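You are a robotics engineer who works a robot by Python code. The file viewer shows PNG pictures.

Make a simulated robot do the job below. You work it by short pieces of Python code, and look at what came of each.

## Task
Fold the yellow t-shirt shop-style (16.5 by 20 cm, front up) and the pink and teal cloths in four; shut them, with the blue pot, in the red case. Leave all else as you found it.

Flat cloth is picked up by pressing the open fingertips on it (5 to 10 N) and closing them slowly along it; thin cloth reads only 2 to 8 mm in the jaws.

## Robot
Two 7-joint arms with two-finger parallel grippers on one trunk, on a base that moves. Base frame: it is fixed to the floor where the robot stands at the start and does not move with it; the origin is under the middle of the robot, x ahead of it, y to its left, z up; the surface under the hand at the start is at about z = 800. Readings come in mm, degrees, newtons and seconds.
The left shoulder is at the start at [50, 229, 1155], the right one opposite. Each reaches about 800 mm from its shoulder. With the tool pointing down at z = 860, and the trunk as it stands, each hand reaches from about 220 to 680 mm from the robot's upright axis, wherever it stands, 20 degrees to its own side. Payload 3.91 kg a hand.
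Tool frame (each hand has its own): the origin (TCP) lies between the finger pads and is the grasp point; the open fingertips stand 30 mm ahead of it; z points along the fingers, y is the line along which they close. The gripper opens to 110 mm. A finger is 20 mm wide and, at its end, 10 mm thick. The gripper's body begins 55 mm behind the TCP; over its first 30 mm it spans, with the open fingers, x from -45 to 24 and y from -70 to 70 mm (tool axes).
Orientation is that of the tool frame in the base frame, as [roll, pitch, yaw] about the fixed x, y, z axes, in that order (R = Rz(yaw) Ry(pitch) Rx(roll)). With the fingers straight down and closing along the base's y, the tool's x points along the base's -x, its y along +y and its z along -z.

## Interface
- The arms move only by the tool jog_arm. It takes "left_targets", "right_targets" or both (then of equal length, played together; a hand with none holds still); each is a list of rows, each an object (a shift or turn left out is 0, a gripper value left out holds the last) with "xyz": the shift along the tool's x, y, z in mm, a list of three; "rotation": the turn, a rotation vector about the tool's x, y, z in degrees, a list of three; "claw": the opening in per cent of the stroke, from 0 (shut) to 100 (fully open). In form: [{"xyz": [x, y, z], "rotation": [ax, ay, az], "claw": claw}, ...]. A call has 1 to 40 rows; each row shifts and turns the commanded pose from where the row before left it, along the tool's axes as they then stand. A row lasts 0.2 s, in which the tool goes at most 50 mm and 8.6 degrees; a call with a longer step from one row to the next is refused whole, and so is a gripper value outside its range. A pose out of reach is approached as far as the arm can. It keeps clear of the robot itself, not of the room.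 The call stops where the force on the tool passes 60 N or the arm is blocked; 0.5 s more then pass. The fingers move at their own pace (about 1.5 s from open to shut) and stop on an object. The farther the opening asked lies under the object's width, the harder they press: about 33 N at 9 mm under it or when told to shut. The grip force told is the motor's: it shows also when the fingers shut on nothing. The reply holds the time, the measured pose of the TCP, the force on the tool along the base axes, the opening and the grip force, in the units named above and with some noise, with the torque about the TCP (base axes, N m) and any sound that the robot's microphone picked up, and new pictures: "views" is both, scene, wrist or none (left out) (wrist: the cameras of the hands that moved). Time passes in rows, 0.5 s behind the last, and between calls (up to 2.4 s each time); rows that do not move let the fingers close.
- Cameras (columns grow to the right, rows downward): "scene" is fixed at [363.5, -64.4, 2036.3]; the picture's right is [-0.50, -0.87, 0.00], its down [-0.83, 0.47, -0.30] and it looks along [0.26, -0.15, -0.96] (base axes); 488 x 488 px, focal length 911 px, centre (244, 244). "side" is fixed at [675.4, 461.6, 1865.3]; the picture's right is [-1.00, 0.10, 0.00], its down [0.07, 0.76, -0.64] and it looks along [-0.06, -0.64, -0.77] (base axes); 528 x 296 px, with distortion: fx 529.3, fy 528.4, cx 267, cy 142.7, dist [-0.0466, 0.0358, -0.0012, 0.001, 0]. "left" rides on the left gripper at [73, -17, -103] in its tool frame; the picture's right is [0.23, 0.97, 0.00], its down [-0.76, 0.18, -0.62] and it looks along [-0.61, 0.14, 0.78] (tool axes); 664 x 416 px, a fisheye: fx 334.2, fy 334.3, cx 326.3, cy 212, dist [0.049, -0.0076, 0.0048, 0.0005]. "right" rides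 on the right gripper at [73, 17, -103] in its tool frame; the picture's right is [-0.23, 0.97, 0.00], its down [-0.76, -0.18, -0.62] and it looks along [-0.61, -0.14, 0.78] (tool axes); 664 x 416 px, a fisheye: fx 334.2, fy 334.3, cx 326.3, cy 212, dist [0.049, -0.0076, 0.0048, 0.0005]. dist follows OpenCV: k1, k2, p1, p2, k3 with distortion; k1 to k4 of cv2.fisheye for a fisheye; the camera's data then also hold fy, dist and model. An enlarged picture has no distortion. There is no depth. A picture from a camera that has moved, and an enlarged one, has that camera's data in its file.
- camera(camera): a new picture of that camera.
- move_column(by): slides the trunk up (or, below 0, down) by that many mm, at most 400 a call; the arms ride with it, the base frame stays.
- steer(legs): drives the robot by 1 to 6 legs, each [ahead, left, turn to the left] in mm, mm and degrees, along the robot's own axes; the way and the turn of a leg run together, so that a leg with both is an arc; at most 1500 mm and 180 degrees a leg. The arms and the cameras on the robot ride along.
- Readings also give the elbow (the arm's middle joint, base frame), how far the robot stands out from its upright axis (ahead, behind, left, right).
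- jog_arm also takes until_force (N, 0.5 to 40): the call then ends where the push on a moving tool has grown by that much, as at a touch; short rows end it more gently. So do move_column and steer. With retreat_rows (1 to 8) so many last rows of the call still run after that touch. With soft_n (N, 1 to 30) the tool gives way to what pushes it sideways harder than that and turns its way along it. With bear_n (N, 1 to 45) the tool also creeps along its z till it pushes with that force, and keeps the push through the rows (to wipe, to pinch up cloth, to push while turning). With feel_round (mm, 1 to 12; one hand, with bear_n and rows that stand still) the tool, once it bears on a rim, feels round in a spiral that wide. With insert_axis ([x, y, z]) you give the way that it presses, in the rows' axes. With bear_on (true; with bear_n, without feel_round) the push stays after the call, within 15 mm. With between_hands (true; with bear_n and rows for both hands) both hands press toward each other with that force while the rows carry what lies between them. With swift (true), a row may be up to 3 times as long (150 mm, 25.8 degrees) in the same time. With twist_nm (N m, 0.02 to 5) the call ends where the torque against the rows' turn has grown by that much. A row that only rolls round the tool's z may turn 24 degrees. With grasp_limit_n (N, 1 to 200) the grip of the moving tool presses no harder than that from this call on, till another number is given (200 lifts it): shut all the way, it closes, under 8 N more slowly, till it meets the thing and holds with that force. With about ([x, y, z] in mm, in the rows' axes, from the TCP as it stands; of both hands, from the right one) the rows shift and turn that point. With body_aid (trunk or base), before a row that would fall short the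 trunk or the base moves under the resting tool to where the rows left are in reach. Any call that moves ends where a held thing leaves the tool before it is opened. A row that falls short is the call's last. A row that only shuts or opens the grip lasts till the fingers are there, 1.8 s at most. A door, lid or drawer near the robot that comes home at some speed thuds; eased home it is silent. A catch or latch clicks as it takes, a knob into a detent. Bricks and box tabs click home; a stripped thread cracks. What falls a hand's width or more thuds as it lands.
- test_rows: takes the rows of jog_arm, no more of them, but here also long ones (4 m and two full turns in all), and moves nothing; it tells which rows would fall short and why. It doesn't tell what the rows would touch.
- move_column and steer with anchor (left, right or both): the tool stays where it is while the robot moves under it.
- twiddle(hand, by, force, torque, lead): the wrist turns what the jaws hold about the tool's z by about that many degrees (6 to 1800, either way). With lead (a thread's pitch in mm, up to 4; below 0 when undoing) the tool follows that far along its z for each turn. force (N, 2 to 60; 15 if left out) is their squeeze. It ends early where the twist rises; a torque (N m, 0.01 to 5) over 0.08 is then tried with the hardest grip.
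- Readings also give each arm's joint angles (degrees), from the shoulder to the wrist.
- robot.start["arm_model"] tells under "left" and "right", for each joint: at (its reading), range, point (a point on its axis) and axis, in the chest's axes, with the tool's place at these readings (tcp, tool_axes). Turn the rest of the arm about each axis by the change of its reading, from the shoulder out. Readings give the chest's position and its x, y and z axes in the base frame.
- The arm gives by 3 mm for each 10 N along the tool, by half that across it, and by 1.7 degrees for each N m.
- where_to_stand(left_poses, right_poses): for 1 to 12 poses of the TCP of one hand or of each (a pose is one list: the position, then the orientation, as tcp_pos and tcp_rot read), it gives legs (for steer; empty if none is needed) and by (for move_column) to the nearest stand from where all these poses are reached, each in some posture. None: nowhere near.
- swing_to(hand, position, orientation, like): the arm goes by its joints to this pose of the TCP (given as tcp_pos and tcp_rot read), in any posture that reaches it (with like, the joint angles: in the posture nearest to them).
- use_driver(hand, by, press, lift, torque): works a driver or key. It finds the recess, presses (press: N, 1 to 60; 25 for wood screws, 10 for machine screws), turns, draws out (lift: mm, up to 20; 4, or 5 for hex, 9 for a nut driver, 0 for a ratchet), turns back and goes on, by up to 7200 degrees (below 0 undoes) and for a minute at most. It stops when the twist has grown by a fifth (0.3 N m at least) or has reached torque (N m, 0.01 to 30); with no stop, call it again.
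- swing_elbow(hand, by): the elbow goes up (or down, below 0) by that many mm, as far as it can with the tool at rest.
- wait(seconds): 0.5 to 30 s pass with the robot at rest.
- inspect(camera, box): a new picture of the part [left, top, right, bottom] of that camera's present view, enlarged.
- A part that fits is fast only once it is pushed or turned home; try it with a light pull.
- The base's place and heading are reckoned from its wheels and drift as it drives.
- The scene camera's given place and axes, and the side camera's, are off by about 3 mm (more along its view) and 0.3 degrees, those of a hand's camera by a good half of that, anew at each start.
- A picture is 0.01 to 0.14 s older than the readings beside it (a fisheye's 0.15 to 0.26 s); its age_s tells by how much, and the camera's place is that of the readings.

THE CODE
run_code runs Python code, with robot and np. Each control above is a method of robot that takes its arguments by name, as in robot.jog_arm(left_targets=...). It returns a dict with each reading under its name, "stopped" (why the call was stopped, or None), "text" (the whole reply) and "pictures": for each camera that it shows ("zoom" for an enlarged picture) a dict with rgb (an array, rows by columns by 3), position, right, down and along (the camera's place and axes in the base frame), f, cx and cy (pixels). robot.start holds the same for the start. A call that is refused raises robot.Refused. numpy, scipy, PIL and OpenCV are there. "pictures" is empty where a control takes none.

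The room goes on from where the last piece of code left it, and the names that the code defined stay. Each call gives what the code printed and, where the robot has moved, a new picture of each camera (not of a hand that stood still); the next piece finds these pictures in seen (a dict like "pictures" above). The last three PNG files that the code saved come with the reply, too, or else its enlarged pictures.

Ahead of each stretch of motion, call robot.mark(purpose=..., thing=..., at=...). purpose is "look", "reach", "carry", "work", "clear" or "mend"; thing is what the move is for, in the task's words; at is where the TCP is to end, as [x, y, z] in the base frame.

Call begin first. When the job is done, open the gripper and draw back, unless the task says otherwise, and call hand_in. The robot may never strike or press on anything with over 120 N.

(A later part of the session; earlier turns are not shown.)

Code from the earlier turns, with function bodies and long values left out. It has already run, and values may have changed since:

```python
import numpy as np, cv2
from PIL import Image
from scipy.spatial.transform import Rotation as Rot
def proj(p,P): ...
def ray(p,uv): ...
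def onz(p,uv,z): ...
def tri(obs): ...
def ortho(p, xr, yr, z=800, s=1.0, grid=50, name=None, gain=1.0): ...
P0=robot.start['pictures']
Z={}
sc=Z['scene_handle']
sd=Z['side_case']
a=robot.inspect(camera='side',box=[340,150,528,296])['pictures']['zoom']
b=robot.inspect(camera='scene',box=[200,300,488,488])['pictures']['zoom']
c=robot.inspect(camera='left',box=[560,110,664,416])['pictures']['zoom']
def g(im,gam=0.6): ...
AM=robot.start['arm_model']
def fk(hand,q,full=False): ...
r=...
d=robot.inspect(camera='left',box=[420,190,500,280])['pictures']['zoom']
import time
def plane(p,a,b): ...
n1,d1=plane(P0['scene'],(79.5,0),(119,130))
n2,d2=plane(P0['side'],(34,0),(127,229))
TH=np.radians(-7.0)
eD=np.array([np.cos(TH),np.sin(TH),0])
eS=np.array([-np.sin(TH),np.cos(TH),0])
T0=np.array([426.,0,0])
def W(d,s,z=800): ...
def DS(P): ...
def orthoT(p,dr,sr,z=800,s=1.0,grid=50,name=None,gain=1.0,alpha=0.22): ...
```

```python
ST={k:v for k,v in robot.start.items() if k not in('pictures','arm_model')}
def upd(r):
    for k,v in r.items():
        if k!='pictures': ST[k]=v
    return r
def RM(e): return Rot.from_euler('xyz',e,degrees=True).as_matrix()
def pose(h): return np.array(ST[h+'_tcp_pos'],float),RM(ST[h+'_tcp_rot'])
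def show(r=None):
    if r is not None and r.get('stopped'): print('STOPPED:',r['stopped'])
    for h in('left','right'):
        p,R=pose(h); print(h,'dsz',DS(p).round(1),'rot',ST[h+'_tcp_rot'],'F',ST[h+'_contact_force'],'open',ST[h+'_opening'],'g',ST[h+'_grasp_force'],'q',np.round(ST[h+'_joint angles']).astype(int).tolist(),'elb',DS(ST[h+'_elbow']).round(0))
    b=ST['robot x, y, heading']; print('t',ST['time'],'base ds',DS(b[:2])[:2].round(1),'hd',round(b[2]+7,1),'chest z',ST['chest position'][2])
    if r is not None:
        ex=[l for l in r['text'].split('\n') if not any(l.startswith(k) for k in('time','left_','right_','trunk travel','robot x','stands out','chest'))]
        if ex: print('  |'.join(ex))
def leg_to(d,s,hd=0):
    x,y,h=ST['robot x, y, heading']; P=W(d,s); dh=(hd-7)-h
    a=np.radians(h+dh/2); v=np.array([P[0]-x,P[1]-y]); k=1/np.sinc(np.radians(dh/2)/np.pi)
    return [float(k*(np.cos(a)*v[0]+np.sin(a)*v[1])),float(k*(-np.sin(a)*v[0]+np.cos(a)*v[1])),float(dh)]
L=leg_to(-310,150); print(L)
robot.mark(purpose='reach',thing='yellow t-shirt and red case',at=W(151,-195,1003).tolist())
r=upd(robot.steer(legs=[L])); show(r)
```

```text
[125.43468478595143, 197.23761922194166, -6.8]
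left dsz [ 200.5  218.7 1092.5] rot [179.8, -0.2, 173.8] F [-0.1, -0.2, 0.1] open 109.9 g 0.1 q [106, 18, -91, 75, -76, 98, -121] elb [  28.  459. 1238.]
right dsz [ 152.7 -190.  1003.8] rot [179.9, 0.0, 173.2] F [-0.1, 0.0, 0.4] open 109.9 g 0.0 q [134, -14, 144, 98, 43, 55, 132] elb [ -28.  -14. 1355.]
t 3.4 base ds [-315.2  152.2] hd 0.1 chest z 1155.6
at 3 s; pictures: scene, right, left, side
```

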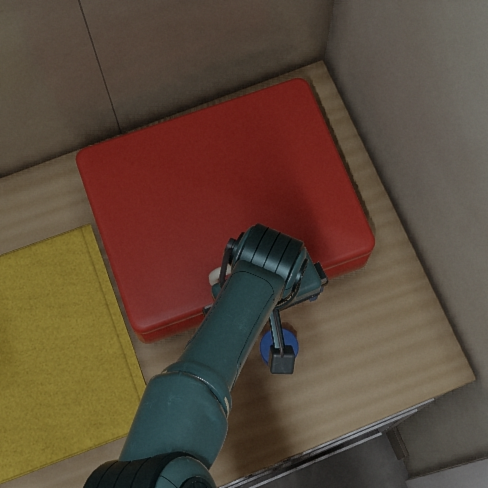

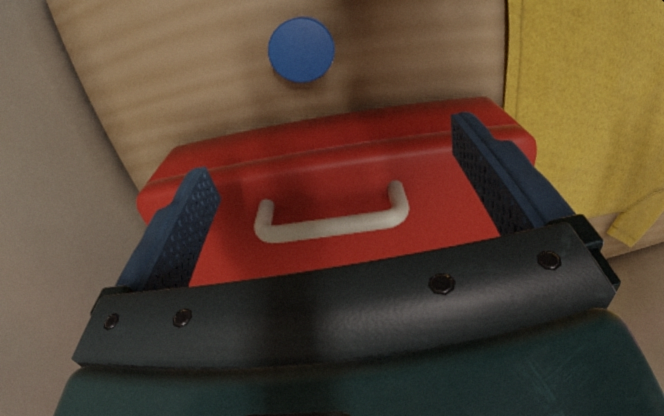

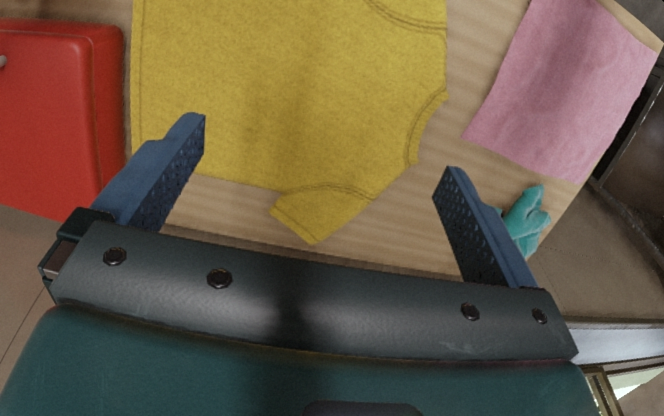

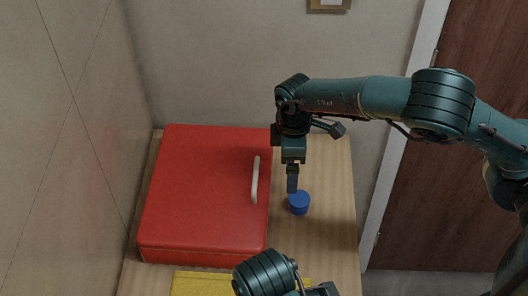

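```python
P1=dict(seen)
neck=robot.inspect(camera='left',box=[350,60,470,190])['pictures']['zoom']
teal1=robot.inspect(camera='left',box=[470,160,580,290])['pictures']['zoom']
hz=robot.inspect(camera='right',box=[230,130,430,280])['pictures']['zoom']
Image.fromarray(np.hstack([neck['rgb'],teal1['rgb']])).save('a.png')
orthoT(P1['left'],(0,560),(-150,750),802,1.4,50,'b.png')
Image.fromarray(g(hz['rgb'],0.8)).save('c.png')
```

```text
at 3 s; pictures: a.png, b.png, c.png
```

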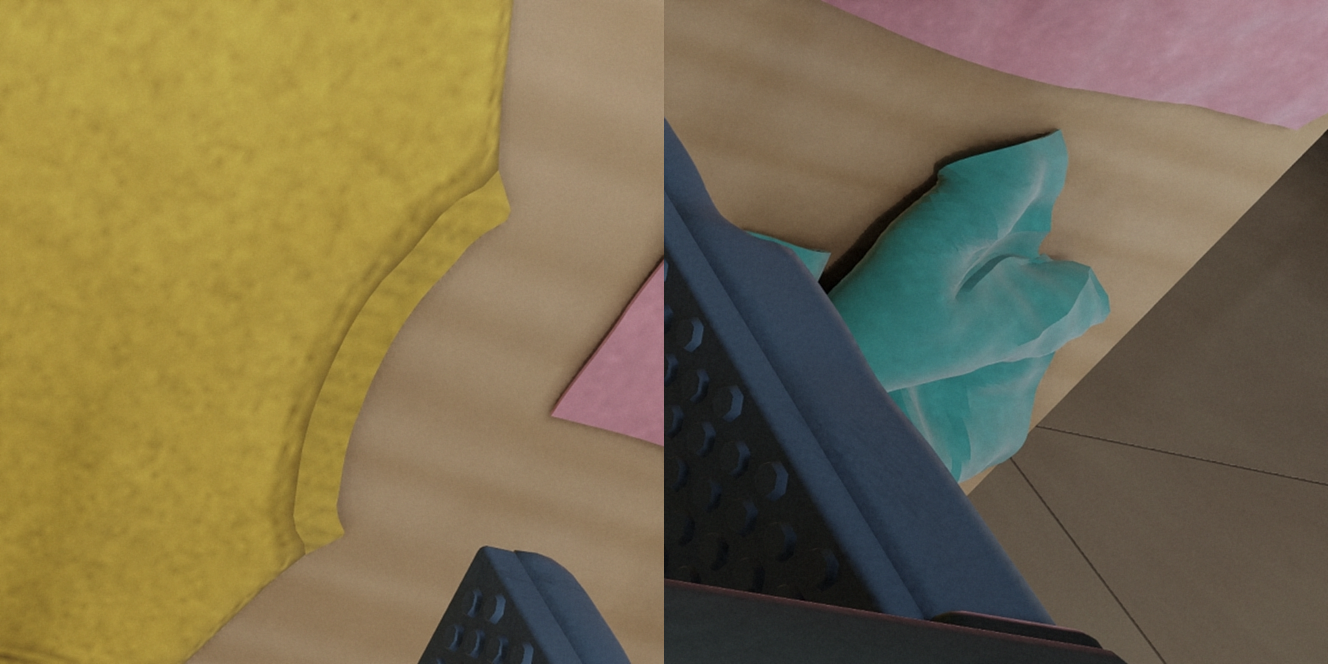

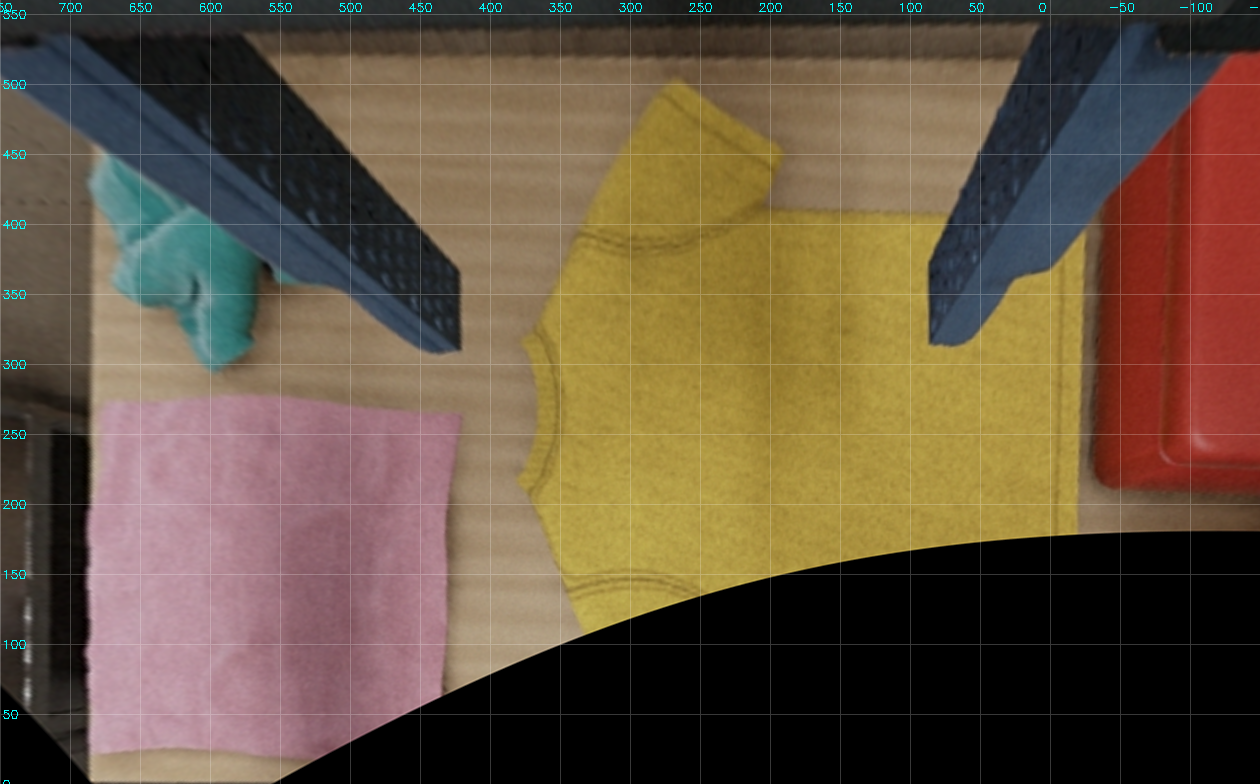

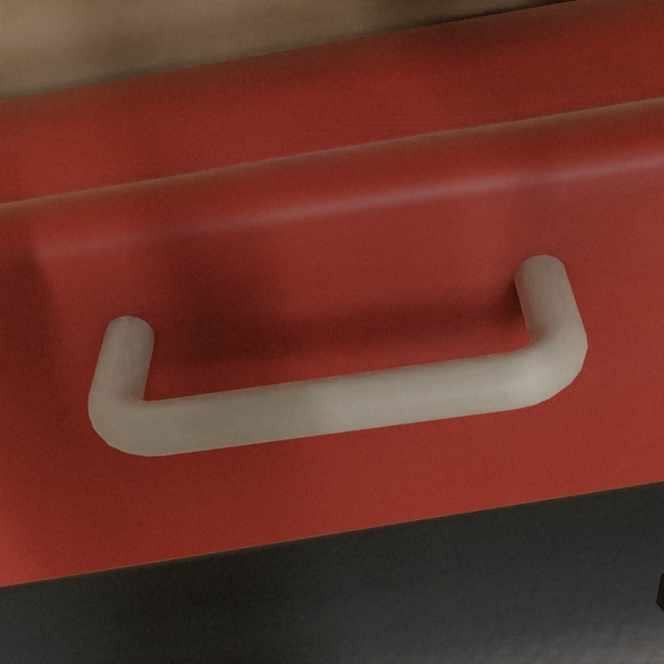

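```python
def line2(pa,a1,a2,pb,b1,b2,svals):
    n1,d1=plane(pa,a1,a2); n2,d2=plane(pb,b1,b2)
    return [DS(np.linalg.solve(np.array([n1,n2,eS]),[d1,d2,s+T0@eS])).round(1) for s in svals]
print('bar hz/scene',line2(hz,(160,428),(520,378),sc,(95,142),(275,80),(-160,-204,-250)))
print('bar hz/side',line2(hz,(160,428),(520,378),sd,(321,140),(325.5,85),(-160,-204,-250)))
X,res=tri([(hz,(543,272)),(sc,(73,174))]); print('foot L',DS(X),res)
X,res=tri([(hz,(130,335)),(sc,(293,96))]); print('foot R',DS(X),res)
print('seam',line2(hz,(0,203),(664,97),sc,(0,284),(488,107),(-100,-204,-300)))
print('seam',line2(Z['right_case'],(45,410),(500,396),sc,(0,284),(488,107),(-100,-204,-300)))
print('seam',line2(Z['right_case'],(45,410),(500,396),hz,(0,203),(664,97),(-100,-204,-300)))
print('bottom',DS(onz(hz,(0,100),800)),DS(onz(hz,(590,0),800)))
print('pot',DS(onz(P1['right'],(302,48),840)),DS(onz(sc,(272,372),840)))
for u in [(132,226),(337,232),(137,248),(333,260)]: print(u,DS(onz(sd,u,800)).round(0),DS(onz(sd,u,855)).round(0))
```

```text
bar hz/scene [array([ 242.1, -160. ,  918.4]), array([ 239.5, -204. ,  919.2]), array([ 236.8, -250. ,  920. ])]
bar hz/side [array([ 235. , -160. ,  926.7]), array([ 233.9, -204. ,  925.7]), array([ 232.8, -250. ,  924.7])]
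foot L [ 242.22507057 -152.47605324  879.26411394] [1.2 1.2]
foot R [ 235.46398457 -256.99228731  883.89614229] [3.1 3.1]
seam [array([ 218.1, -100. ,  845.3]), array([ 214.5, -204. ,  842. ]), array([ 211.2, -300. ,  839. ])]
seam [array([ 210.6, -100. ,  877.9]), array([ 207.4, -204. ,  873. ]), array([ 204.5, -300. ,  868.4])]
seam [array([ 186.4, -100. ,  906.6]), array([ 184.4, -204. ,  900.2]), array([ 182.6, -300. ,  894.4])]
bottom [ 196.50645059 -301.29370191  800.        ] [ 205.7656461  -121.27136949  800.        ]
pot [ 124.31654918 -202.73763711  840.        ] [ 136.66708756 -202.5818641   840.        ]
(132, 226) [496. -84. 800.] [480. -54. 855.]
(337, 232) [213. -82. 800.] [212. -53. 855.]
(137, 248) [483. -51. 800.] [468. -23. 855.]
(333, 260) [217. -40. 800.] [216. -13. 855.]
at 3 s; pictures: none, as the robot has not moved
```

```python
print('bar scene/side',line2(sc,(95,142),(275,80),sd,(321,140),(325.5,85),(-160,-204,-250)))
for z in (915,920,925,930):
    a=DS(onz(hz,(113,412),z)); b=DS(onz(hz,(562,352),z)); a2=DS(onz(sc,(70,152),z)); b2=DS(onz(sc,(296,76),z))
    print(z,'hand',a.round(1),b.round(1),np.linalg.norm(a-b).round(1),'scene',a2.round(1),b2.round(1),np.linalg.norm(a2-b2).round(1), DS(onz(hz,(335,403),z)).round(1))
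for z in (888,892,896):
    a=DS(onz(hz,(130,335),z)); b=DS(onz(hz,(541,272),z)); a2=DS(onz(sc,(73,174),z)); b2=DS(onz(sc,(293,96),z))
    print(z,'feet hand',a.round(1),b.round(1),np.linalg.norm(a-b).round(1),'scene',a2.round(1),b2.round(1),np.linalg.norm(a2-b2).round(1))
# where the fixed cameras see the right finger tips
p,R=pose('right')
zs=robot.inspect(camera='side',box=[255,120,335,210])['pictures']['zoom']
im=g(zs['rgb'],0.8).copy()
for sx in(-10,10):
    for sy in(-55,-65,55,65):
        u=proj(zs,p+R@np.array([sx,sy,30])); cv2.circle(im,tuple(np.round(u).astype(int)),1,(255,255,0),-1)
Image.fromarray(im).resize((1056,592)).save('a.png')
```

```text
bar scene/side [array([ 233.4, -160. ,  950.7]), array([ 232.7, -204. ,  944.6]), array([ 231.9, -250. ,  938.2])]
915 hand [ 233.7 -259.4  915. ] [ 239.3 -152.7  915. ] 106.9 scene [ 242.8 -153.5  915. ] [ 236.6 -254.   915. ] 100.6 [ 242.8 -206.8  915. ]
920 hand [ 229.6 -257.1  920. ] [ 235.1 -153.2  920. ] 104.1 scene [ 241.5 -153.2  920. ] [ 235.3 -253.2  920. ] 100.2 [ 238.5 -205.9  920. ]
925 hand [ 225.6 -254.9  925. ] [ 230.9 -153.7  925. ] 101.3 scene [ 240.2 -152.8  925. ] [ 234.  -252.3  925. ] 99.7 [ 234.3 -205.   925. ]
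930 hand [ 221.6 -252.6  930. ] [ 226.8 -154.3  930. ] 98.5 scene [ 238.8 -152.4  930. ] [ 232.7 -251.5  930. ] 99.3 [ 230.  -204.2  930. ]
888 feet hand [ 231.2 -258.2  888. ] [ 235.3 -152.7  888. ] 105.6 scene [ 240.5 -153.   888. ] [ 235.9 -253.6  888. ] 100.6
892 feet hand [ 228.4 -256.6  892. ] [ 232.5 -153.1  892. ] 103.7 scene [ 239.4 -152.7  892. ] [ 234.8 -252.9  892. ] 100.3
896 feet hand [ 225.7 -255.1  896. ] [ 229.6 -153.4  896. ] 101.7 scene [ 238.4 -152.4  896. ] [ 233.8 -252.3  896. ] 99.9
at 3 s; pictures: a.png
```

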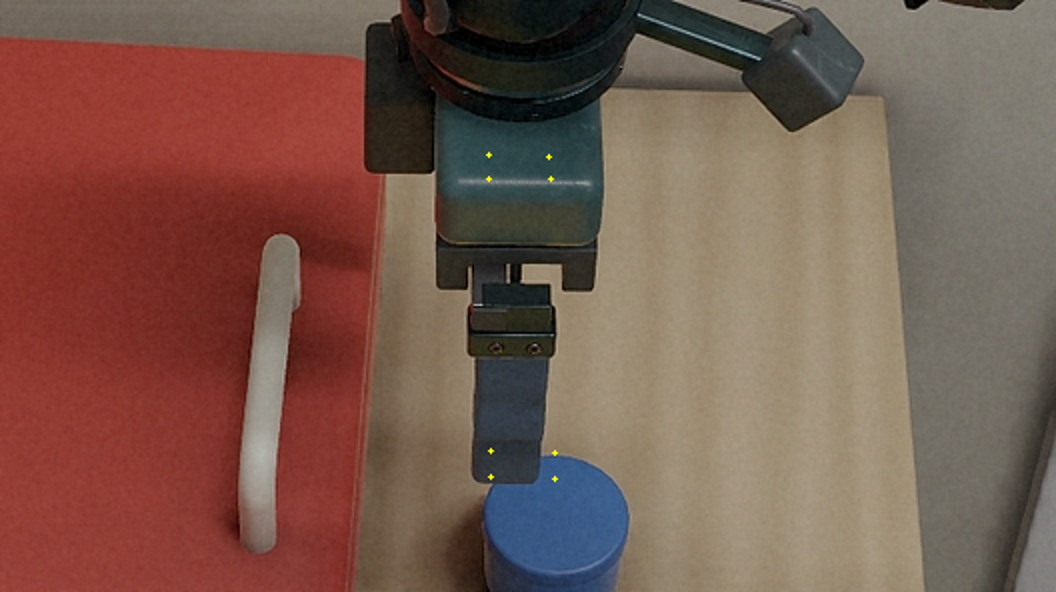

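```python
from scipy.interpolate import PchipInterpolator, CubicSpline
from scipy.spatial.transform import Slerp
eZ=np.array([0,0,1.]); R0=np.column_stack([-eD,eS,-eZ])
def rv(a,deg): return Rot.from_rotvec(np.asarray(a)*np.radians(deg)).as_matrix()
def O(psi=0,tau=0,sig=0): return rv(eS,-tau)@rv(eD,sig)@rv(eZ,psi)@R0
def tipof(h):
    p,R=pose(h); return DS(p+30*R[:,2])
# a waypoint is (d,s,z of the FINGERTIP, R, opening mm or None)
def sample(h,wps,ts,knots,start=None):
    p,R=pose(h) if start is None else start
    P=[p+30*R[:,2]]+[W(*w[:3]) for w in wps]; Rs=[R]+[w[3] if w[3] is not None else None for w in wps]
    for i in range(1,len(Rs)):
        if Rs[i] is None: Rs[i]=Rs[i-1]
    op=[ST[h+'_opening']]; has=False
    for w in wps:
        if len(w)>4 and w[4] is not None: op.append(w[4]); has=True
        else: op.append(op[-1])
    loc=np.array([DS(x) for x in P])
    pos=PchipInterpolator(knots,loc)(ts) if len(P)>2 else loc[0]+np.outer(ts,loc[1]-loc[0])
    RR=Slerp(knots,Rot.from_matrix(np.array(Rs)))(np.clip(ts,0,1)).as_matrix()
    oo=np.interp(ts,knots,op)
    return [(W(*pos[i])-30*RR[i][:,2],RR[i],oo[i] if has else None) for i in range(len(ts))]
def torows(h,seq,start=None):
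    p,R=pose(h) if start is None else start; rows=[]; last=ST[h+'_opening']
    for i,(q,Q,o) in enumerate(seq):
        row={'xyz':(R.T@(q-p)).round(3).tolist(),'rotation':np.degrees(Rot.from_matrix(R.T@Q).as_rotvec()).round(3).tolist()}
        if o is not None:
            fin=seq[-1][2]
            if abs(o-last)>=3.5:
                if abs(o-fin)<3.5: o=fin
                row['claw']=float(np.clip(o/1.1,0,100)); last=o
        rows.append(row); p,R=q,Q
    return rows
def ease(n,a=0.22):
    t=np.arange(1,n+1)/n; v=1/(1-a)
    return np.where(t<a,v*t*t/(2*a),np.where(t>1-a,1-v*(1-t)**2/(2*a),v*(t-a/2)))
def plan(left=None,right=None,v=36,w=7.5,start=None):
    H={h:x for h,x in(('left',left),('right',right)) if x}
    seg={}
    for h,wps in H.items():
        p,R=pose(h) if not start else start[h]; pp=p+30*R[:,2]; L=[]
        for x in wps:
            Q=x[3] if x[3] is not None else R; q=W(*x[:3])
            L.append(max(np.linalg.norm(q-pp)/v,np.degrees(Rot.from_matrix(R.T@Q).magnitude())/w,0.3)); pp,R=q,Q
        seg[h]=np.array(L)
    if len(H)==2 and len(seg['left'])==len(seg['right']): m=np.maximum(seg['left'],seg['right']); seg={h:m for h in H}
    n=max(2,int(np.ceil(max(s.sum() for s in seg.values())*1.25)))
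    while True:
        out={}; seqs={}
        for h,wps in H.items():
            kn=np.r_[0,np.cumsum(seg[h])]/seg[h].sum(); kn[-1]=1
            seqs[h]=sample(h,wps,ease(n),kn,None if not start else start[h]); out[h+'_targets']=torows(h,seqs[h],None if not start else start[h])
        if all(np.linalg.norm(r['xyz'])<49 and np.linalg.norm(r['rotation'])<8.5 for rows in out.values() for r in rows): break
        n+=1
    plan.seqs=seqs
    return out
def test(left=None,right=None,**k):
    a=plan(left,right,**k); n=len(list(a.values())[0])
    if n>40: a=plan(left,right,v=100,w=20); n2=len(list(a.values())[0]); a={k:thin(k[:-8],plan.seqs[k[:-8]]) for k in a}
    r=robot.test_rows(**a); print(n,'rows:',r['text']); return r
def thin(h,seq):
    idx=np.unique(np.round(np.linspace(0,len(seq)-1,min(40,len(seq)))).astype(int)); return torows(h,[seq[i] for i in idx])
def go(left=None,right=None,v=36,w=7.5,check=True,**kw):
    a=plan(left,right,v,w); n=len(list(a.values())[0])
    assert n<=40,n
    r=upd(robot.jog_arm(**a,**kw)); show(r); return r
# whole near fold as a test
test(left=[(48,264,860,O(27),40),(48,264,800,None),(-70,295,850,None),(0,290,930,O(27,-20)),(170,280,815,O(27,-45))],
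     right=[(115,15,860,O(0),40),(115,15,800,None),(-5,60,830,None),(50,60,865,O(0,-20)),(105,60,815,O(0,-45))])
```

```text
28 rows: left hand would fall short: row 27, 28 (row 27: joint 6 at its end (1 is at the shoulder); short by 8.0 mm and 1.0 degrees; the last pose is in reach with the trunk moved by -50.0 mm; with body_aid the robot looks for a place from which the rows are in reach)
right hand would fall short: row 4, 5, 6, 7, 8, 9, 10, 11, 12, 13, 14, 15, 16, 22, 23, 24, 25, 26, 27 (row 4: the arm would meet the robot's body; short by 21.0 mm and 0.0 degrees; another posture of the arm reaches the last pose; with body_aid the robot looks for a place from which the rows are in reach)
at 3 s; pictures: scene, side
```

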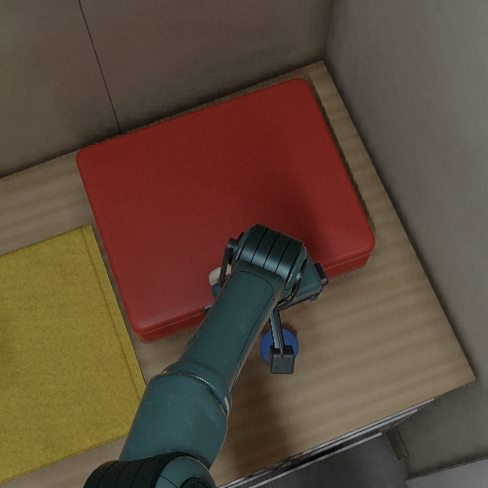

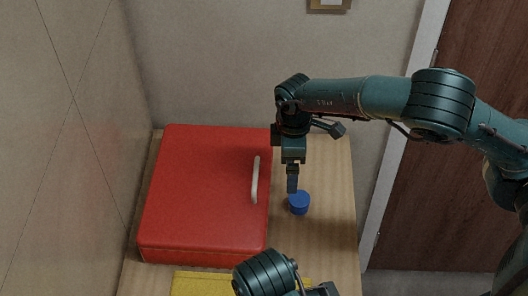

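```python
from scipy.optimize import least_squares
def chest(base=None):
    if base is None: return np.array(ST['chest position']),np.array(ST['chest axes']).T
    d,s,hd=base[:3]; z=base[3] if len(base)>3 else ST['chest position'][2]
    return W(d,s,z),rv(eZ,hd-7)
def ik(h,w,base=None,q0=None,wq=0.03):
    C,RC=chest(base); R=w[3]; p=W(*w[:3])-30*R[:,2]
    pl=RC.T@(p-C); Rl=RC.T@R; rg=np.array(AM[h]['range']); sg=1 if h=='left' else -1
    if q0 is None: q0=np.array([90,20,-70*sg,75,-60*sg,80,-120*sg],float)
    q0=np.clip(q0,rg[:,0]+3.1,rg[:,1]-3.1)
    def f(q):
        a,B=fk(h,q); return np.r_[a-pl,3*np.degrees(Rot.from_matrix(B@Rl.T).as_rotvec()),wq*(q-q0)]
    lo=rg[:,0]+3; lo[3]=10
    s=least_squares(f,np.maximum(q0,lo+.1),bounds=(lo,rg[:,1]-3)); a,B,pts,_=fk(h,s.x,True)
    return s.x,np.linalg.norm(s.fun[:6]),DS(C+RC@pts[3])
def iks(h,ws,base=None,q0=None):
    for w in ws:
        q,e,el=ik(h,w,base,q0); print(h,np.round(w[:3]),'err %.1f'%e,q.round(0).astype(int).tolist(),'elb',el.round(0))
print(ST['chest axes'],ST['chest position'])
iks('right',[(115,15,860,O(0)),(115,15,800,O(0)),(-5,60,830,O(0)),(50,60,865,O(0,-20)),(105,60,815,O(0,-45)),(290,45,800,O(0)),(170,50,815,O(0,45))])
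iks('left',[(48,264,860,O(27)),(48,264,800,O(27)),(-70,295,850,O(27)),(0,290,930,O(27,-20)),(170,280,815,O(27,-45)),(170,280,815,O(27,-30)),(370,285,800,O(-27,12)),(100,285,815,O(-27,45))])
```

```text
[[0.9932, -0.116, 0.0003], [0.116, 0.9932, -0.0001], [-0.0003, 0.0001, 1.0]] [136.5, 189.8, 1155.6]
right [115  15 860] err 114.4 [110, -20, 144, 86, 67, 75, 132] elb [  23.   21. 1242.]
right [115  15 800] err 107.8 [100, -20, 144, 79, 69, 70, 134] elb [  34.   21. 1193.]
right [ -5  60 830] err 163.5 [110, -20, 144, 128, 97, 77, 79] elb [  23.   21. 1242.]
right [ 50  60 865] err 135.8 [95, -20, 144, 55, 51, 102, 165] elb [  36.   21. 1163.]
right [105  60 815] err 46.0 [84, -20, 144, 36, 46, 106, 169] elb [  32.   21. 1108.]
right [290  45 800] err 26.6 [91, -20, 144, 38, 49, 65, 169] elb [  36.   21. 1146.]
right [170  50 815] err 149.7 [96, -20, 144, 105, 136, 83, 59] elb [  36.   21. 1171.]
left [ 48 264 860] err 0.0 [79, 38, -93, 120, -102, 86, -70] elb [ -10.  558. 1107.]
left [ 48 264 800] err 0.0 [72, 37, -96, 116, -111, 81, -72] elb [ -16.  553. 1072.]
left [-70 295 850] err 9.7 [70, 45, -93, 141, -110, 91, -57] elb [ -45.  589. 1075.]
left [  0 290 930] err 0.0 [89, 42, -93, 118, -73, 92, -77] elb [ -18.  575. 1151.]
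left [170 280 815] err 9.3 [75, -6, -123, 10, -50, 112, -138] elb [  33.  337. 1068.]
left [170 280 815] err 0.0 [77, 13, -97, 49, -76, 99, -117] elb [  36.  436. 1086.]
left [370 285 800] err 19.0 [82, 8, -109, 39, -90, 58, -169] elb [  44.  407. 1106.]
left [100 285 815] err 1.8 [99, 20, -144, 130, -161, 77, -69] elb [  32.  478. 1184.]
at 3 s; pictures: none, as the robot has not moved
```

```python
QN=np.array([90,20,-90,75,-70,80,-120.])
print(fk('right',AM['left']['at']))
for q in ([106,18,-91,75,-76,98,-121],[106,18,-91,75,-76,98,121],[106,18,-91,75,76,-98,121]):
    a,B,pts,_=fk('right',q,True); print(a.round(0),B.round(2).tolist(),pts[3].round(0))
iks('right',[(115,15,985,O(0)),(115,15,860,O(0)),(115,15,800,O(0)),(-5,60,830,O(0)),(50,60,865,O(0,-20)),(105,60,815,O(0,-45)),(290,45,800,O(0)),(170,50,815,O(0,45))],q0=QN)
```

```text
(array([511.60378331, -62.70494105, -62.63603792]), array([[-0.9999748 ,  0.00735639, -0.00286845],
       [ 0.00736613,  0.99997264, -0.00363478],
       [ 0.00283789, -0.00365786, -0.99999007]]))
[513. -66. -62.] [[-1.0, 0.02, -0.01], [0.02, 1.0, -0.0], [0.01, -0.0, -1.0]] [ 339. -306.   83.]
[513. -65. -62.] [[0.45, -0.89, -0.01], [-0.89, -0.45, -0.0], [-0.0, 0.01, -1.0]] [ 339. -306.   83.]
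[ 586. -115.  -41.] [[-0.31, 0.87, 0.38], [0.87, 0.42, -0.26], [-0.39, 0.25, -0.89]] [ 339. -306.   83.]
right [115  15 985] err 0.0 [101, 40, -94, 109, -81, 90, -111] elb [ -12. -258. 1202.]
right [115  15 860] err 0.0 [89, 39, -103, 108, -95, 78, -110] elb [  -4. -253. 1146.]
right [115  15 800] err 0.0 [83, 37, -106, 104, -101, 72, -110] elb [-1.000e+00 -2.440e+02  1.118e+03]
right [ -5  60 830] err 0.0 [82, 35, -104, 127, -107, 79, -84] elb [   4. -234. 1112.]
right [ 50  60 865] err 0.0 [87, 30, -102, 102, -76, 84, -110] elb [  19. -213. 1138.]
right [105  60 815] err 0.0 [74, 11, -99, 51, -65, 106, -139] elb [  37. -115. 1069.]
right [290  45 800] err 0.0 [81, 10, -104, 45, -86, 73, -144] elb [  46. -108. 1105.]
right [170  50 815] err 0.1 [79, 32, -116, 117, -161, 75, -72] elb [   8. -223. 1096.]
at 3 s; pictures: none, as the robot has not moved
```

```python
def eul(R): return Rot.from_matrix(R).as_euler('xyz',degrees=True).round(2).tolist()
def mark(purpose,thing,w): robot.mark(purpose=purpose,thing=thing,at=(W(*w[:3])-30*(w[3] if len(w)>3 and w[3] is not None else R0)[:,2]).round(1).tolist())
wl=(50,266,890,O(27),40)
mark('reach','yellow t-shirt (near sleeve)',wl)
go(left=[wl],v=42)
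wr=(105,10,975,O(0))
mark('reach','yellow t-shirt (near hem corner)',wr)
try:
    r=upd(robot.swing_to(hand='right',position=(W(*wr[:3])+30*eZ).tolist(),orientation=eul(wr[3]),like=[101,40,-94,109,-81,90,-111])); show(r)
except robot.Refused as e: print('refused',e)
```

```text
left dsz [ 50.7 266.1 919.4] rot [180.0, 0.3, -160.1] F [-0.1, -0.3, 0.2] open 40.3 g 0.0 q [93, 37, -103, 121, -94, 79, -70] elb [  -4.  556. 1166.]
right dsz [ 153.  -189.8 1003.7] rot [179.9, 0.0, 173.2] F [-0.1, 0.3, 0.0] open 109.9 g 0.0 q [134, -14, 144, 98, 43, 55, 132] elb [ -29.  -12. 1355.]
t 5.1 base ds [-315.   152.4] hd 0.1 chest z 1155.6
left joints allow a turn about the tool's z of: [100.0, -240.0]
refused it found no way there; nothing moved
at 5 s; pictures: scene, left, side
```

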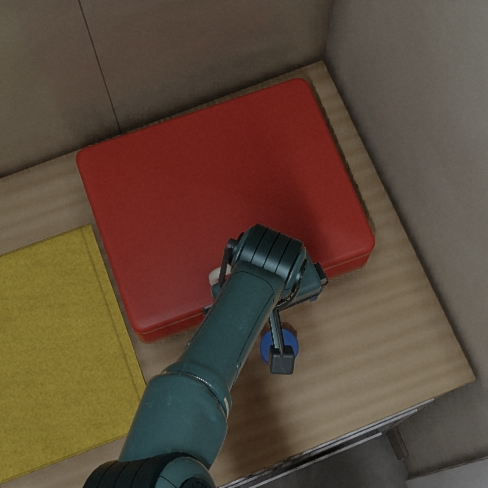

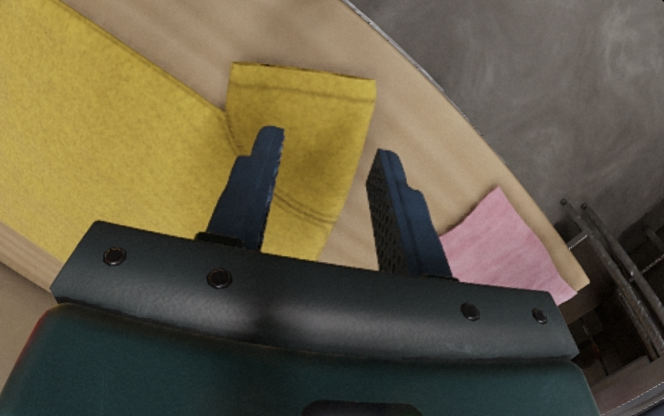

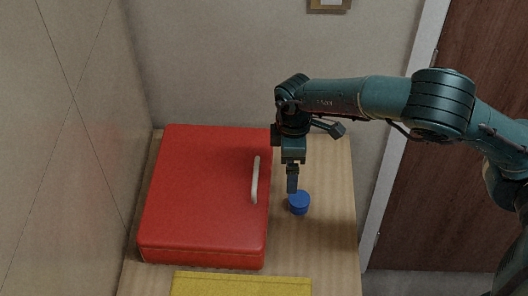

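```python
P2=dict(seen)
QF=np.array([90,20,-90,75,100,-80,60.])
iks('right',[(105,10,975,O(0)),(115,15,800,O(0)),(-5,60,830,O(0)),(105,60,815,O(0,-45)),(290,45,800,O(0)),(170,50,815,O(0,45))],q0=QF)
q,e,el=ik('right',wr,q0=QF)
mark('reach','yellow t-shirt (near hem corner)',wr)
try:
    r=upd(robot.swing_to(hand='right',position=(W(*wr[:3])+30*eZ).tolist(),orientation=eul(wr[3]),like=q.round(1).tolist())); show(r)
except robot.Refused as e: print('refused',e)
```

```text
right [105  10 975] err 0.0 [98, 42, -93, 112, 97, -91, 70] elb [ -15. -265. 1190.]
right [115  15 800] err 0.0 [81, 37, -104, 104, 78, -73, 70] elb [  -3. -246. 1111.]
right [ -5  60 830] err 0.0 [80, 35, -103, 127, 72, -80, 95] elb [   3. -235. 1106.]
right [105  60 815] err 0.0 [73, 12, -95, 51, 112, -107, 42] elb [  35. -116. 1062.]
right [290  45 800] err 0.0 [80, 10, -100, 46, 91, -75, 36] elb [  44. -110. 1098.]
right [170  50 815] err 0.1 [70, 35, -105, 117, 16, -78, 100] elb [ -12. -236. 1058.]
refused it found no way there; nothing moved
at 5 s; pictures: scene, side
```

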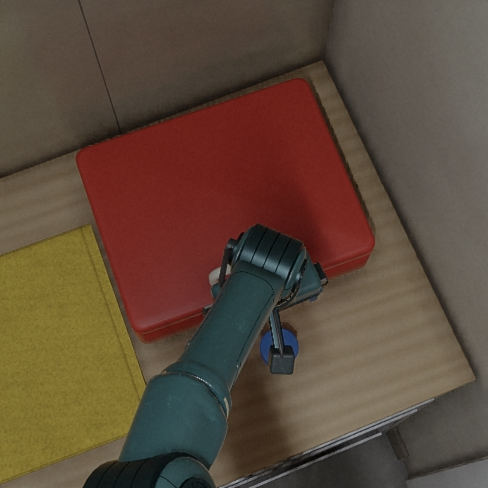

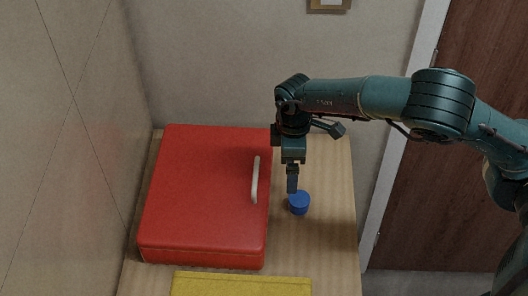

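```python
from scipy.optimize import minimize
def fkb(h,Q):
    m=AM[h]; n=len(Q); R=np.tile(np.eye(3),(n,1,1)); t=np.zeros((n,3)); pts=[]
    for i in range(7):
        p=np.array(m['point'][i]); a=np.array(m['axis'][i]); a=a/np.linalg.norm(a)
        pts.append(R@p+t)
        Ri=Rot.from_rotvec(np.outer(np.radians(Q[:,i]-m['at'][i]),a)).as_matrix()
        t=t+np.einsum('nij,nj->ni',R,p-Ri@p); R=R@Ri
    C,RC=chest(); T=np.array([eD,eS,eZ])
    cv=lambda X:((X@RC.T+C)-T0)@T.T
    return cv(R@np.array(m['tcp'])+t),T@RC@R@np.array(m['tool_axes']).T,[cv(x) for x in pts]
def boxd(P,lo,hi): return np.linalg.norm(np.maximum(np.maximum(np.array(lo)-P,P-np.array(hi)),0),axis=-1)
def clear(h,Q):
    p,R,pts=fkb(h,Q); sg=1 if h=='right' else -1
    S=[(pts[3],70),((pts[3]+pts[5])/2,55),(pts[5],65),(p-80*R[:,:,2],75),(p+10*R[:,:,2],68),(p+R@np.array([80,17*sg,-110]),30)]
    b=DS(ST['chest position']); out=[]
    for P,r in S:
        out.append(np.min([boxd(P,(0,-450,0),(530,690,800)),boxd(P,(195,-385,0),(490,-30,932)),P[:,1]+450,525-P[:,0],boxd(P,(-10,190,800),(130,600,1200)),
                           boxd(P,(b[0]-100,b[1]-150,0),(b[0]+140,b[1]+150,1750))+15],axis=0)-r)
    return np.array(out),p
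def segcost(h,a,b,n=14):
    t=np.linspace(0,1,n)[:,None]; Q=a+(b-a)*t; c,p=clear(h,Q)
    u=p[-1]-p[0]; k=np.clip((p-p[0])@u/(u@u),0,1); dev=np.linalg.norm(p-p[0]-k[:,None]*u,axis=1).max()
    sink=min(p[0,2],p[-1,2])-p[:,2].min()
    return np.linalg.norm(np.diff(p,axis=0),axis=1).sum(),dev,sink,c.min(),c
qa=np.array(ST['right_joint angles'],float); rg=np.array(AM['right']['range'])
best=[]
rng=np.random.default_rng(0)
for name,qq in(('flip',QF),('norm',QN)):
    qe=ik('right',wr,q0=qq)[0]
    def cost(qm):
        s=0
        for a,b in((qa,qm),(qm,qe)):
            L,dev,sink,cm,c=segcost('right',a,b); s+=L+20*max(0,dev-150)+20*max(0,sink-25)+4*np.maximum(0,25-c[:,1:]).sum()+0.5*np.abs(b-a).sum()
        return s
    for k in range(5):
        q0=np.clip((qa+qe)/2+rng.normal(0,30,7),rg[:,0]+8,rg[:,1]-8)
        s=minimize(cost,q0,method='Powell',bounds=list(zip(rg[:,0]+8,rg[:,1]-8)),options=dict(maxfev=1500,xtol=0.5))
        best.append((s.fun,name,s.x,qe))
best.sort(key=lambda x:x[0])
for f,name,qm,qe in best[:6]:
    print(round(f),name,qm.round(0),fkb('right',qm[None])[0].round(0),fkb('right',qm[None])[1][0][:,2].round(2),np.round(segcost('right',qa,qm)[:4]),np.round(segcost('right',qm,qe)[:4]))
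```

```text
2164 norm [ 123.  -15.  124.   10.  -75.  107. -110.] [[ 168. -101. 1550.]] [-0.48 -0.74  0.47] [659. 153.   0.   7.] [965. 150.   0.  42.]
2459 norm [ 136.  -15.  136.   10.  -70.  107. -111.] [[ 107. -125. 1602.]] [-0.39 -0.9   0.21] [687. 140.   0.   7.] [1073.  161.    0.   49.]
4067 flip [111.  -2. 104.  10.  82. -76. 132.] [[ 298. -125. 1549.]] [-0.09 -0.13  0.99] [829. 244.   0.   7.] [942. 150.   0.  49.]
4341 flip [129. -14.  69.  10.   6.  53.  70.] [[ 262. -115. 1665.]] [ 0.35 -0.72  0.6 ] [829. 200.   0.   7.] [1283.  190.    0.   49.]
4721 flip [ 101.  -15.   86.   12.  116. -105.   70.] [[ 252.  -49. 1436.]] [-0.42 -0.38  0.82] [872. 282.   0.   7.] [783. 150.   0.  41.]
4738 norm [ 58.  15.  32. 136.  27. 107. -31.] [[-238. -198. 1181.]] [-0.79  0.15 -0.59] [640. 184.  31.   7.] [666. 208.   0. -46.]
at 5 s; pictures: none, as the robot has not moved
```

```python
def pathcost(h,Wp,n=9,detail=False):
    # Wp: (pop, K, 7)
    pop,K,_=Wp.shape; t=np.linspace(0,1,n)[None,None,:,None]
    Q=Wp[:,:-1,None,:]+(Wp[:,1:,None,:]-Wp[:,:-1,None,:])*t
    c,p=clear(h,Q.reshape(-1,7)); c=c.reshape(len(c),pop,K-1,n); p=p.reshape(pop,K-1,n,3)
    u=p[:,:,-1]-p[:,:,0]; k=np.clip(np.einsum('abnc,abc->abn',p-p[:,:,:1],u)/((u*u).sum(-1)[...,None]+1e-6),0,1)
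    dev=np.linalg.norm(p-p[:,:,:1]-k[...,None]*u[:,:,None],axis=-1).max(-1)
    sink=np.minimum(p[:,:,0,2],p[:,:,-1,2])-p[...,2].min(-1)
    L=np.linalg.norm(np.diff(p,axis=2),axis=-1).sum(-1)
    c[:,:,0,0]=99
    if detail: return L.round(),dev.round(),sink.round(),c.min(axis=(0,3)).round()
    return (L+20*np.maximum(0,dev-160)+20*np.maximum(0,sink-25)).sum(1)+4*np.maximum(0,30-c).sum(axis=(0,2,3))+0.5*np.abs(np.diff(Wp,axis=1)).sum(axis=(1,2))
lo=rg[:,0]+8; hi=rg[:,1]-6
def cem(qe,K,seed):
    rng=np.random.default_rng(seed)
    mu=np.concatenate([qa+(qe-qa)*(k+1)/(K+1) for k in range(K)]); C=np.eye(7*K)*45**2
    for it in range(45):
        X=np.clip(rng.multivariate_normal(mu,C,400),np.tile(lo,K),np.tile(hi,K))
        Wp=np.concatenate([np.tile(qa,(400,1,1)),X.reshape(400,K,7),np.tile(qe,(400,1,1))],1)
        f=pathcost('right',Wp); i=np.argsort(f)[:40]; E=X[i]
        C=0.6*C+0.4*((E-mu).T@(E-mu)/40); mu=E.mean(0)
    return f[i[0]],Wp[i[0]]
res=[]
t0=time.time()
for name,qq in(('flip',QF),('norm',QN)):
    qe=ik('right',wr,q0=qq)[0]
    for K in(1,2):
        for seed in range(2):
            f,Wp=cem(qe,K,seed); res.append((f,name,Wp))
            print(round(f),name,Wp[1:-1].round(0).tolist(),fkb('right',Wp[1:-1])[0].round(0).tolist(),[x[0].tolist() for x in pathcost('right',Wp[None],21,True)])
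print(time.time()-t0)
```

```text
3480 flip [[102.0, 2.0, 113.0, 10.0, 72.0, -92.0, 100.0]] [[303.0, -158.0, 1448.0]] [[766.0, 877.0], [237.0, 161.0], [0.0, 0.0], [4.0, 26.0]]
3480 flip [[102.0, 2.0, 113.0, 10.0, 72.0, -92.0, 91.0]] [[303.0, -158.0, 1449.0]] [[767.0, 879.0], [237.0, 161.0], [0.0, 0.0], [4.0, 26.0]]
1752 flip [[105.0, -15.0, 76.0, 38.0, 45.0, 55.0, 121.0], [60.0, 25.0, 11.0, 57.0, 98.0, -93.0, 93.0]] [[374.0, -271.0, 1303.0], [302.0, -143.0, 1173.0]] [[459.0, 436.0, 436.0], [106.0, 101.0, 136.0], [0.0, 0.0, 0.0], [10.0, 28.0, 49.0]]
1752 flip [[105.0, -15.0, 76.0, 38.0, 44.0, 54.0, 114.0], [58.0, 25.0, 9.0, 58.0, 99.0, -94.0, 80.0]] [[377.0, -270.0, 1305.0], [296.0, -134.0, 1161.0]] [[461.0, 452.0, 415.0], [107.0, 100.0, 130.0], [0.0, 0.0, 0.0], [10.0, 27.0, 49.0]]
3764 norm [[64.0, 21.0, 27.0, 138.0, 29.0, 109.0, 66.0]] [[-247.0, -195.0, 1182.0]] [[650.0, 646.0], [184.0, 195.0], [26.0, 0.0], [6.0, -49.0]]
3763 norm [[64.0, 21.0, 28.0, 138.0, 29.0, 109.0, -56.0]] [[-247.0, -195.0, 1182.0]] [[650.0, 646.0], [184.0, 195.0], [26.0, 0.0], [6.0, -49.0]]
1415 norm [[56.0, -15.0, 61.0, 81.0, 11.0, 109.0, 64.0], [10.0, 43.0, 9.0, 85.0, -21.0, 109.0, -68.0]] [[10.0, -277.0, 1098.0], [40.0, -184.0, 1058.0]] [[379.0, 233.0, 307.0], [111.0, 70.0, 60.0], [26.0, 0.0, 0.0], [11.0, 31.0, 31.0]]
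1415 norm [[55.0, -15.0, 60.0, 82.0, 13.0, 109.0, 62.0], [10.0, 44.0, 9.0, 85.0, -21.0, 109.0, -29.0]] [[9.0, -277.0, 1097.0], [38.0, -185.0, 1058.0]] [[377.0, 235.0, 306.0], [110.0, 71.0, 60.0], [26.0, 0.0, 0.0], [11.0, 30.0, 30.0]]
7.900136470794678
at 5 s; pictures: none, as the robot has not moved
```

```python
_clear=clear
def clear(h,Q):
    c,p=_clear(h,Q); c=c.copy(); c[1:]-=22; return c,p
wr=(108,12,930,O(0))
qe=ik('right',wr,q0=QF)[0]
f,Wp=cem(qe,2,0); clear=_clear
print(Wp.round(0),fkb('right',Wp)[0].round(0),pathcost('right',Wp[None],21,True))
def swing_q(h,q):
    C,RC=chest(); a,B=fk(h,q)
    r=upd(robot.swing_to(hand=h,position=(C+RC@a).round(1).tolist(),orientation=eul(RC@B),like=np.round(q,1).tolist())); show(r); return r
mark('reach','yellow t-shirt (near hem corner)',wr)
try:
    for q in Wp[1:]:
        r=swing_q('right',q)
        if r['stopped'] or np.abs(np.array(ST['right_joint angles'])-q).max()>15: print('off plan'); break
except robot.Refused as e: print('refused',e)
```

```text
[[134. -14. 144.  98.  43.  55. 132.]
 [124. -11.  82.  23.  44.  55. 107.]
 [ 94.  22.  12.  27.  92. -89.  80.]
 [ 94.  41. -96. 111.  92. -86.  70.]] [[ 153. -190. 1004.]
 [ 353. -222. 1487.]
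 [ 329. -151. 1379.]
 [ 108.   12.  960.]] (array([[597., 335., 580.]]), array([[118.,  92., 110.]]), array([[0., 0., 0.]]), array([[16., 52., 24.]]))
left dsz [ 51.1 265.9 919.8] rot [179.9, 0.2, -160.3] F [0.0, 0.2, 0.3] open 40.3 g 0.0 q [93, 37, -103, 121, -94, 80, -70] elb [  -4.  556. 1166.]
right dsz [ 353.6 -221.8 1486.7] rot [-96.9, -18.4, -145.5] F [-0.9, 0.0, 0.3] open 109.9 g 0.0 q [124, -11, 81, 23, 44, 55, 107] elb [  -4.  -36. 1330.]
t 7.9 base ds [-315.   152.5] hd 0.1 chest z 1155.5
refused it found no way there; nothing moved
at 8 s; pictures: scene, right, side
```

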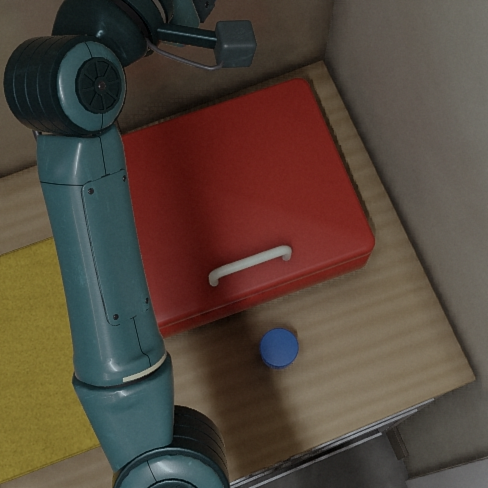

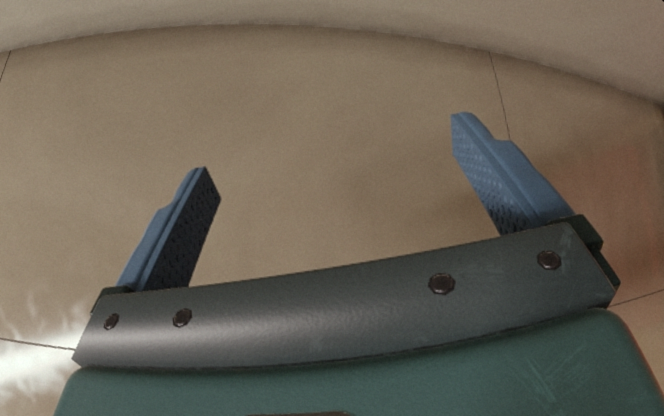

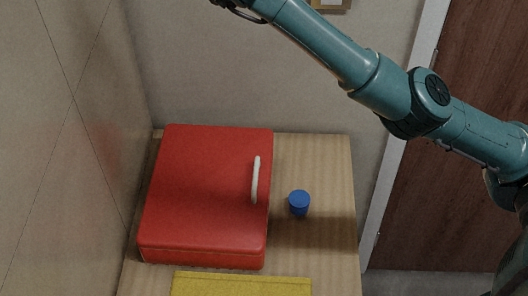

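```python
show()
qa=np.array(ST['right_joint angles'],float)
for name,qq in(('flip',QF),('norm',QN)):
    qe=ik('right',wr,q0=qq)[0]
    print(name,pathcost('right',np.array([[qa,qe]]),21,True))
Q=qa+(Wp[2]-qa)*np.linspace(0,1,9)[:,None]; p,R,pts=fkb('right',Q); print(np.c_[p,R[:,:,2]*100].round(0))
def clear(h,Q):
    c,p=_clear(h,Q); c=c.copy(); c[2:]-=45; return c,p
for name,qq in(('flip',QF),('norm',QN)):
    qe=ik('right',wr,q0=qq)[0]
    for K in (1,2):
        f,Wq=cem(qe,K,0); print(round(f),name,Wq[1:].round(0).tolist(),fkb('right',Wq[1:-1])[0].round(0).tolist(),[x[0].tolist() for x in pathcost('right',Wq[None],21,True)])
clear=_clear
```

```text
left dsz [ 51.1 265.9 919.8] rot [179.9, 0.2, -160.3] F [0.0, 0.2, 0.3] open 40.3 g 0.0 q [93, 37, -103, 121, -94, 80, -70] elb [  -4.  556. 1166.]
right dsz [ 353.6 -221.8 1486.7] rot [-96.9, -18.4, -145.5] F [-0.9, 0.0, 0.3] open 109.9 g 0.0 q [124, -11, 81, 23, 44, 55, 107] elb [  -4.  -36. 1330.]
t 7.9 base ds [-315.   152.5] hd 0.1 chest z 1155.5
flip (array([[1576.]]), array([[372.]]), array([[0.]]), array([[8.]]))
norm (array([[1623.]]), array([[486.]]), array([[0.]]), array([[-11.]]))
[[ 354. -221. 1486.   63.  -77.  -11.]
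 [ 378. -251. 1514.   70.  -70.   13.]
 [ 392. -266. 1538.   74.  -57.   36.]
 [ 398. -264. 1553.   74.  -38.   55.]
 [ 398. -248. 1555.   73.  -12.   68.]
 [ 393. -222. 1538.   69.   17.   71.]
 [ 381. -192. 1501.   62.   46.   64.]
 [ 360. -166. 1447.   51.   71.   48.]
 [ 330. -151. 1379.   35.   90.   27.]]
1469 flip [[108.0, 19.0, 23.0, 23.0, 72.0, -80.0, 91.0], [94.0, 41.0, -96.0, 111.0, 92.0, -86.0, 70.0]] [[318.0, -156.0, 1495.0]] [[305.0, 685.0], [125.0, 115.0], [0.0, 0.0], [29.0, -19.0]]
1415 flip [[106.0, -15.0, 59.0, 47.0, 45.0, 6.0, 89.0], [93.0, 13.0, 32.0, 47.0, 72.0, -86.0, 82.0], [94.0, 41.0, -96.0, 111.0, 92.0, -86.0, 70.0]] [[372.0, -221.0, 1530.0], [307.0, -153.0, 1443.0]] [[75.0, 169.0, 684.0], [26.0, 31.0, 150.0], [0.0, 0.0, 0.0], [31.0, 30.0, -15.0]]
1555 norm [[87.0, 4.0, 39.0, 10.0, -67.0, 109.0, -26.0], [96.0, 41.0, -98.0, 111.0, -87.0, 85.0, -110.0]] [[289.0, -50.0, 1317.0]] [[405.0, 549.0], [95.0, 100.0], [0.0, 0.0], [46.0, -15.0]]
1430 norm [[99.0, -9.0, 37.0, 10.0, 2.0, 84.0, 70.0], [95.0, 8.0, 34.0, 10.0, -70.0, 105.0, -49.0], [96.0, 41.0, -98.0, 111.0, -87.0, 85.0, -110.0]] [[316.0, -121.0, 1440.0], [280.0, -71.0, 1386.0]] [[146.0, 124.0, 567.0], [28.0, 39.0, 98.0], [0.0, 0.0, 0.0], [55.0, 60.0, -15.0]]
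at 8 s; pictures: none, as the robot has not moved
```

```python
qe=ik('right',wr,q0=QF)[0]
mark('reach','yellow t-shirt (near hem corner)',wr)
def try_swing(h,q):
    try:
        swing_q(h,np.array(q,float)); return True
    except robot.Refused as e:
        print('refused',np.round(q),e); return False
done=try_swing('right',qe)
if not done:
    for q in ([108,19,23,23,72,-80,91],[93,13,32,47,72,-86,82],[106,-15,59,47,45,6,89]):
        if try_swing('right',q):
            done=try_swing('right',qe); break
print(done)
```

```text
left dsz [ 51.  266.2 919.9] rot [179.9, 0.2, -160.3] F [0.0, -0.3, 0.2] open 40.3 g 0.1 q [94, 37, -102, 121, -93, 80, -70] elb [  -4.  555. 1165.]
right dsz [107.1  12.  960. ] rot [179.8, 0.2, 173.1] F [0.1, 0.1, -0.2] open 109.9 g 0.1 q [92, 42, -93, 112, 91, -88, 70] elb [ -13. -265. 1161.]
t 13.3 base ds [-315.   152.4] hd 0.1 chest z 1152.3
True
at 13 s; pictures: scene, right, side
```

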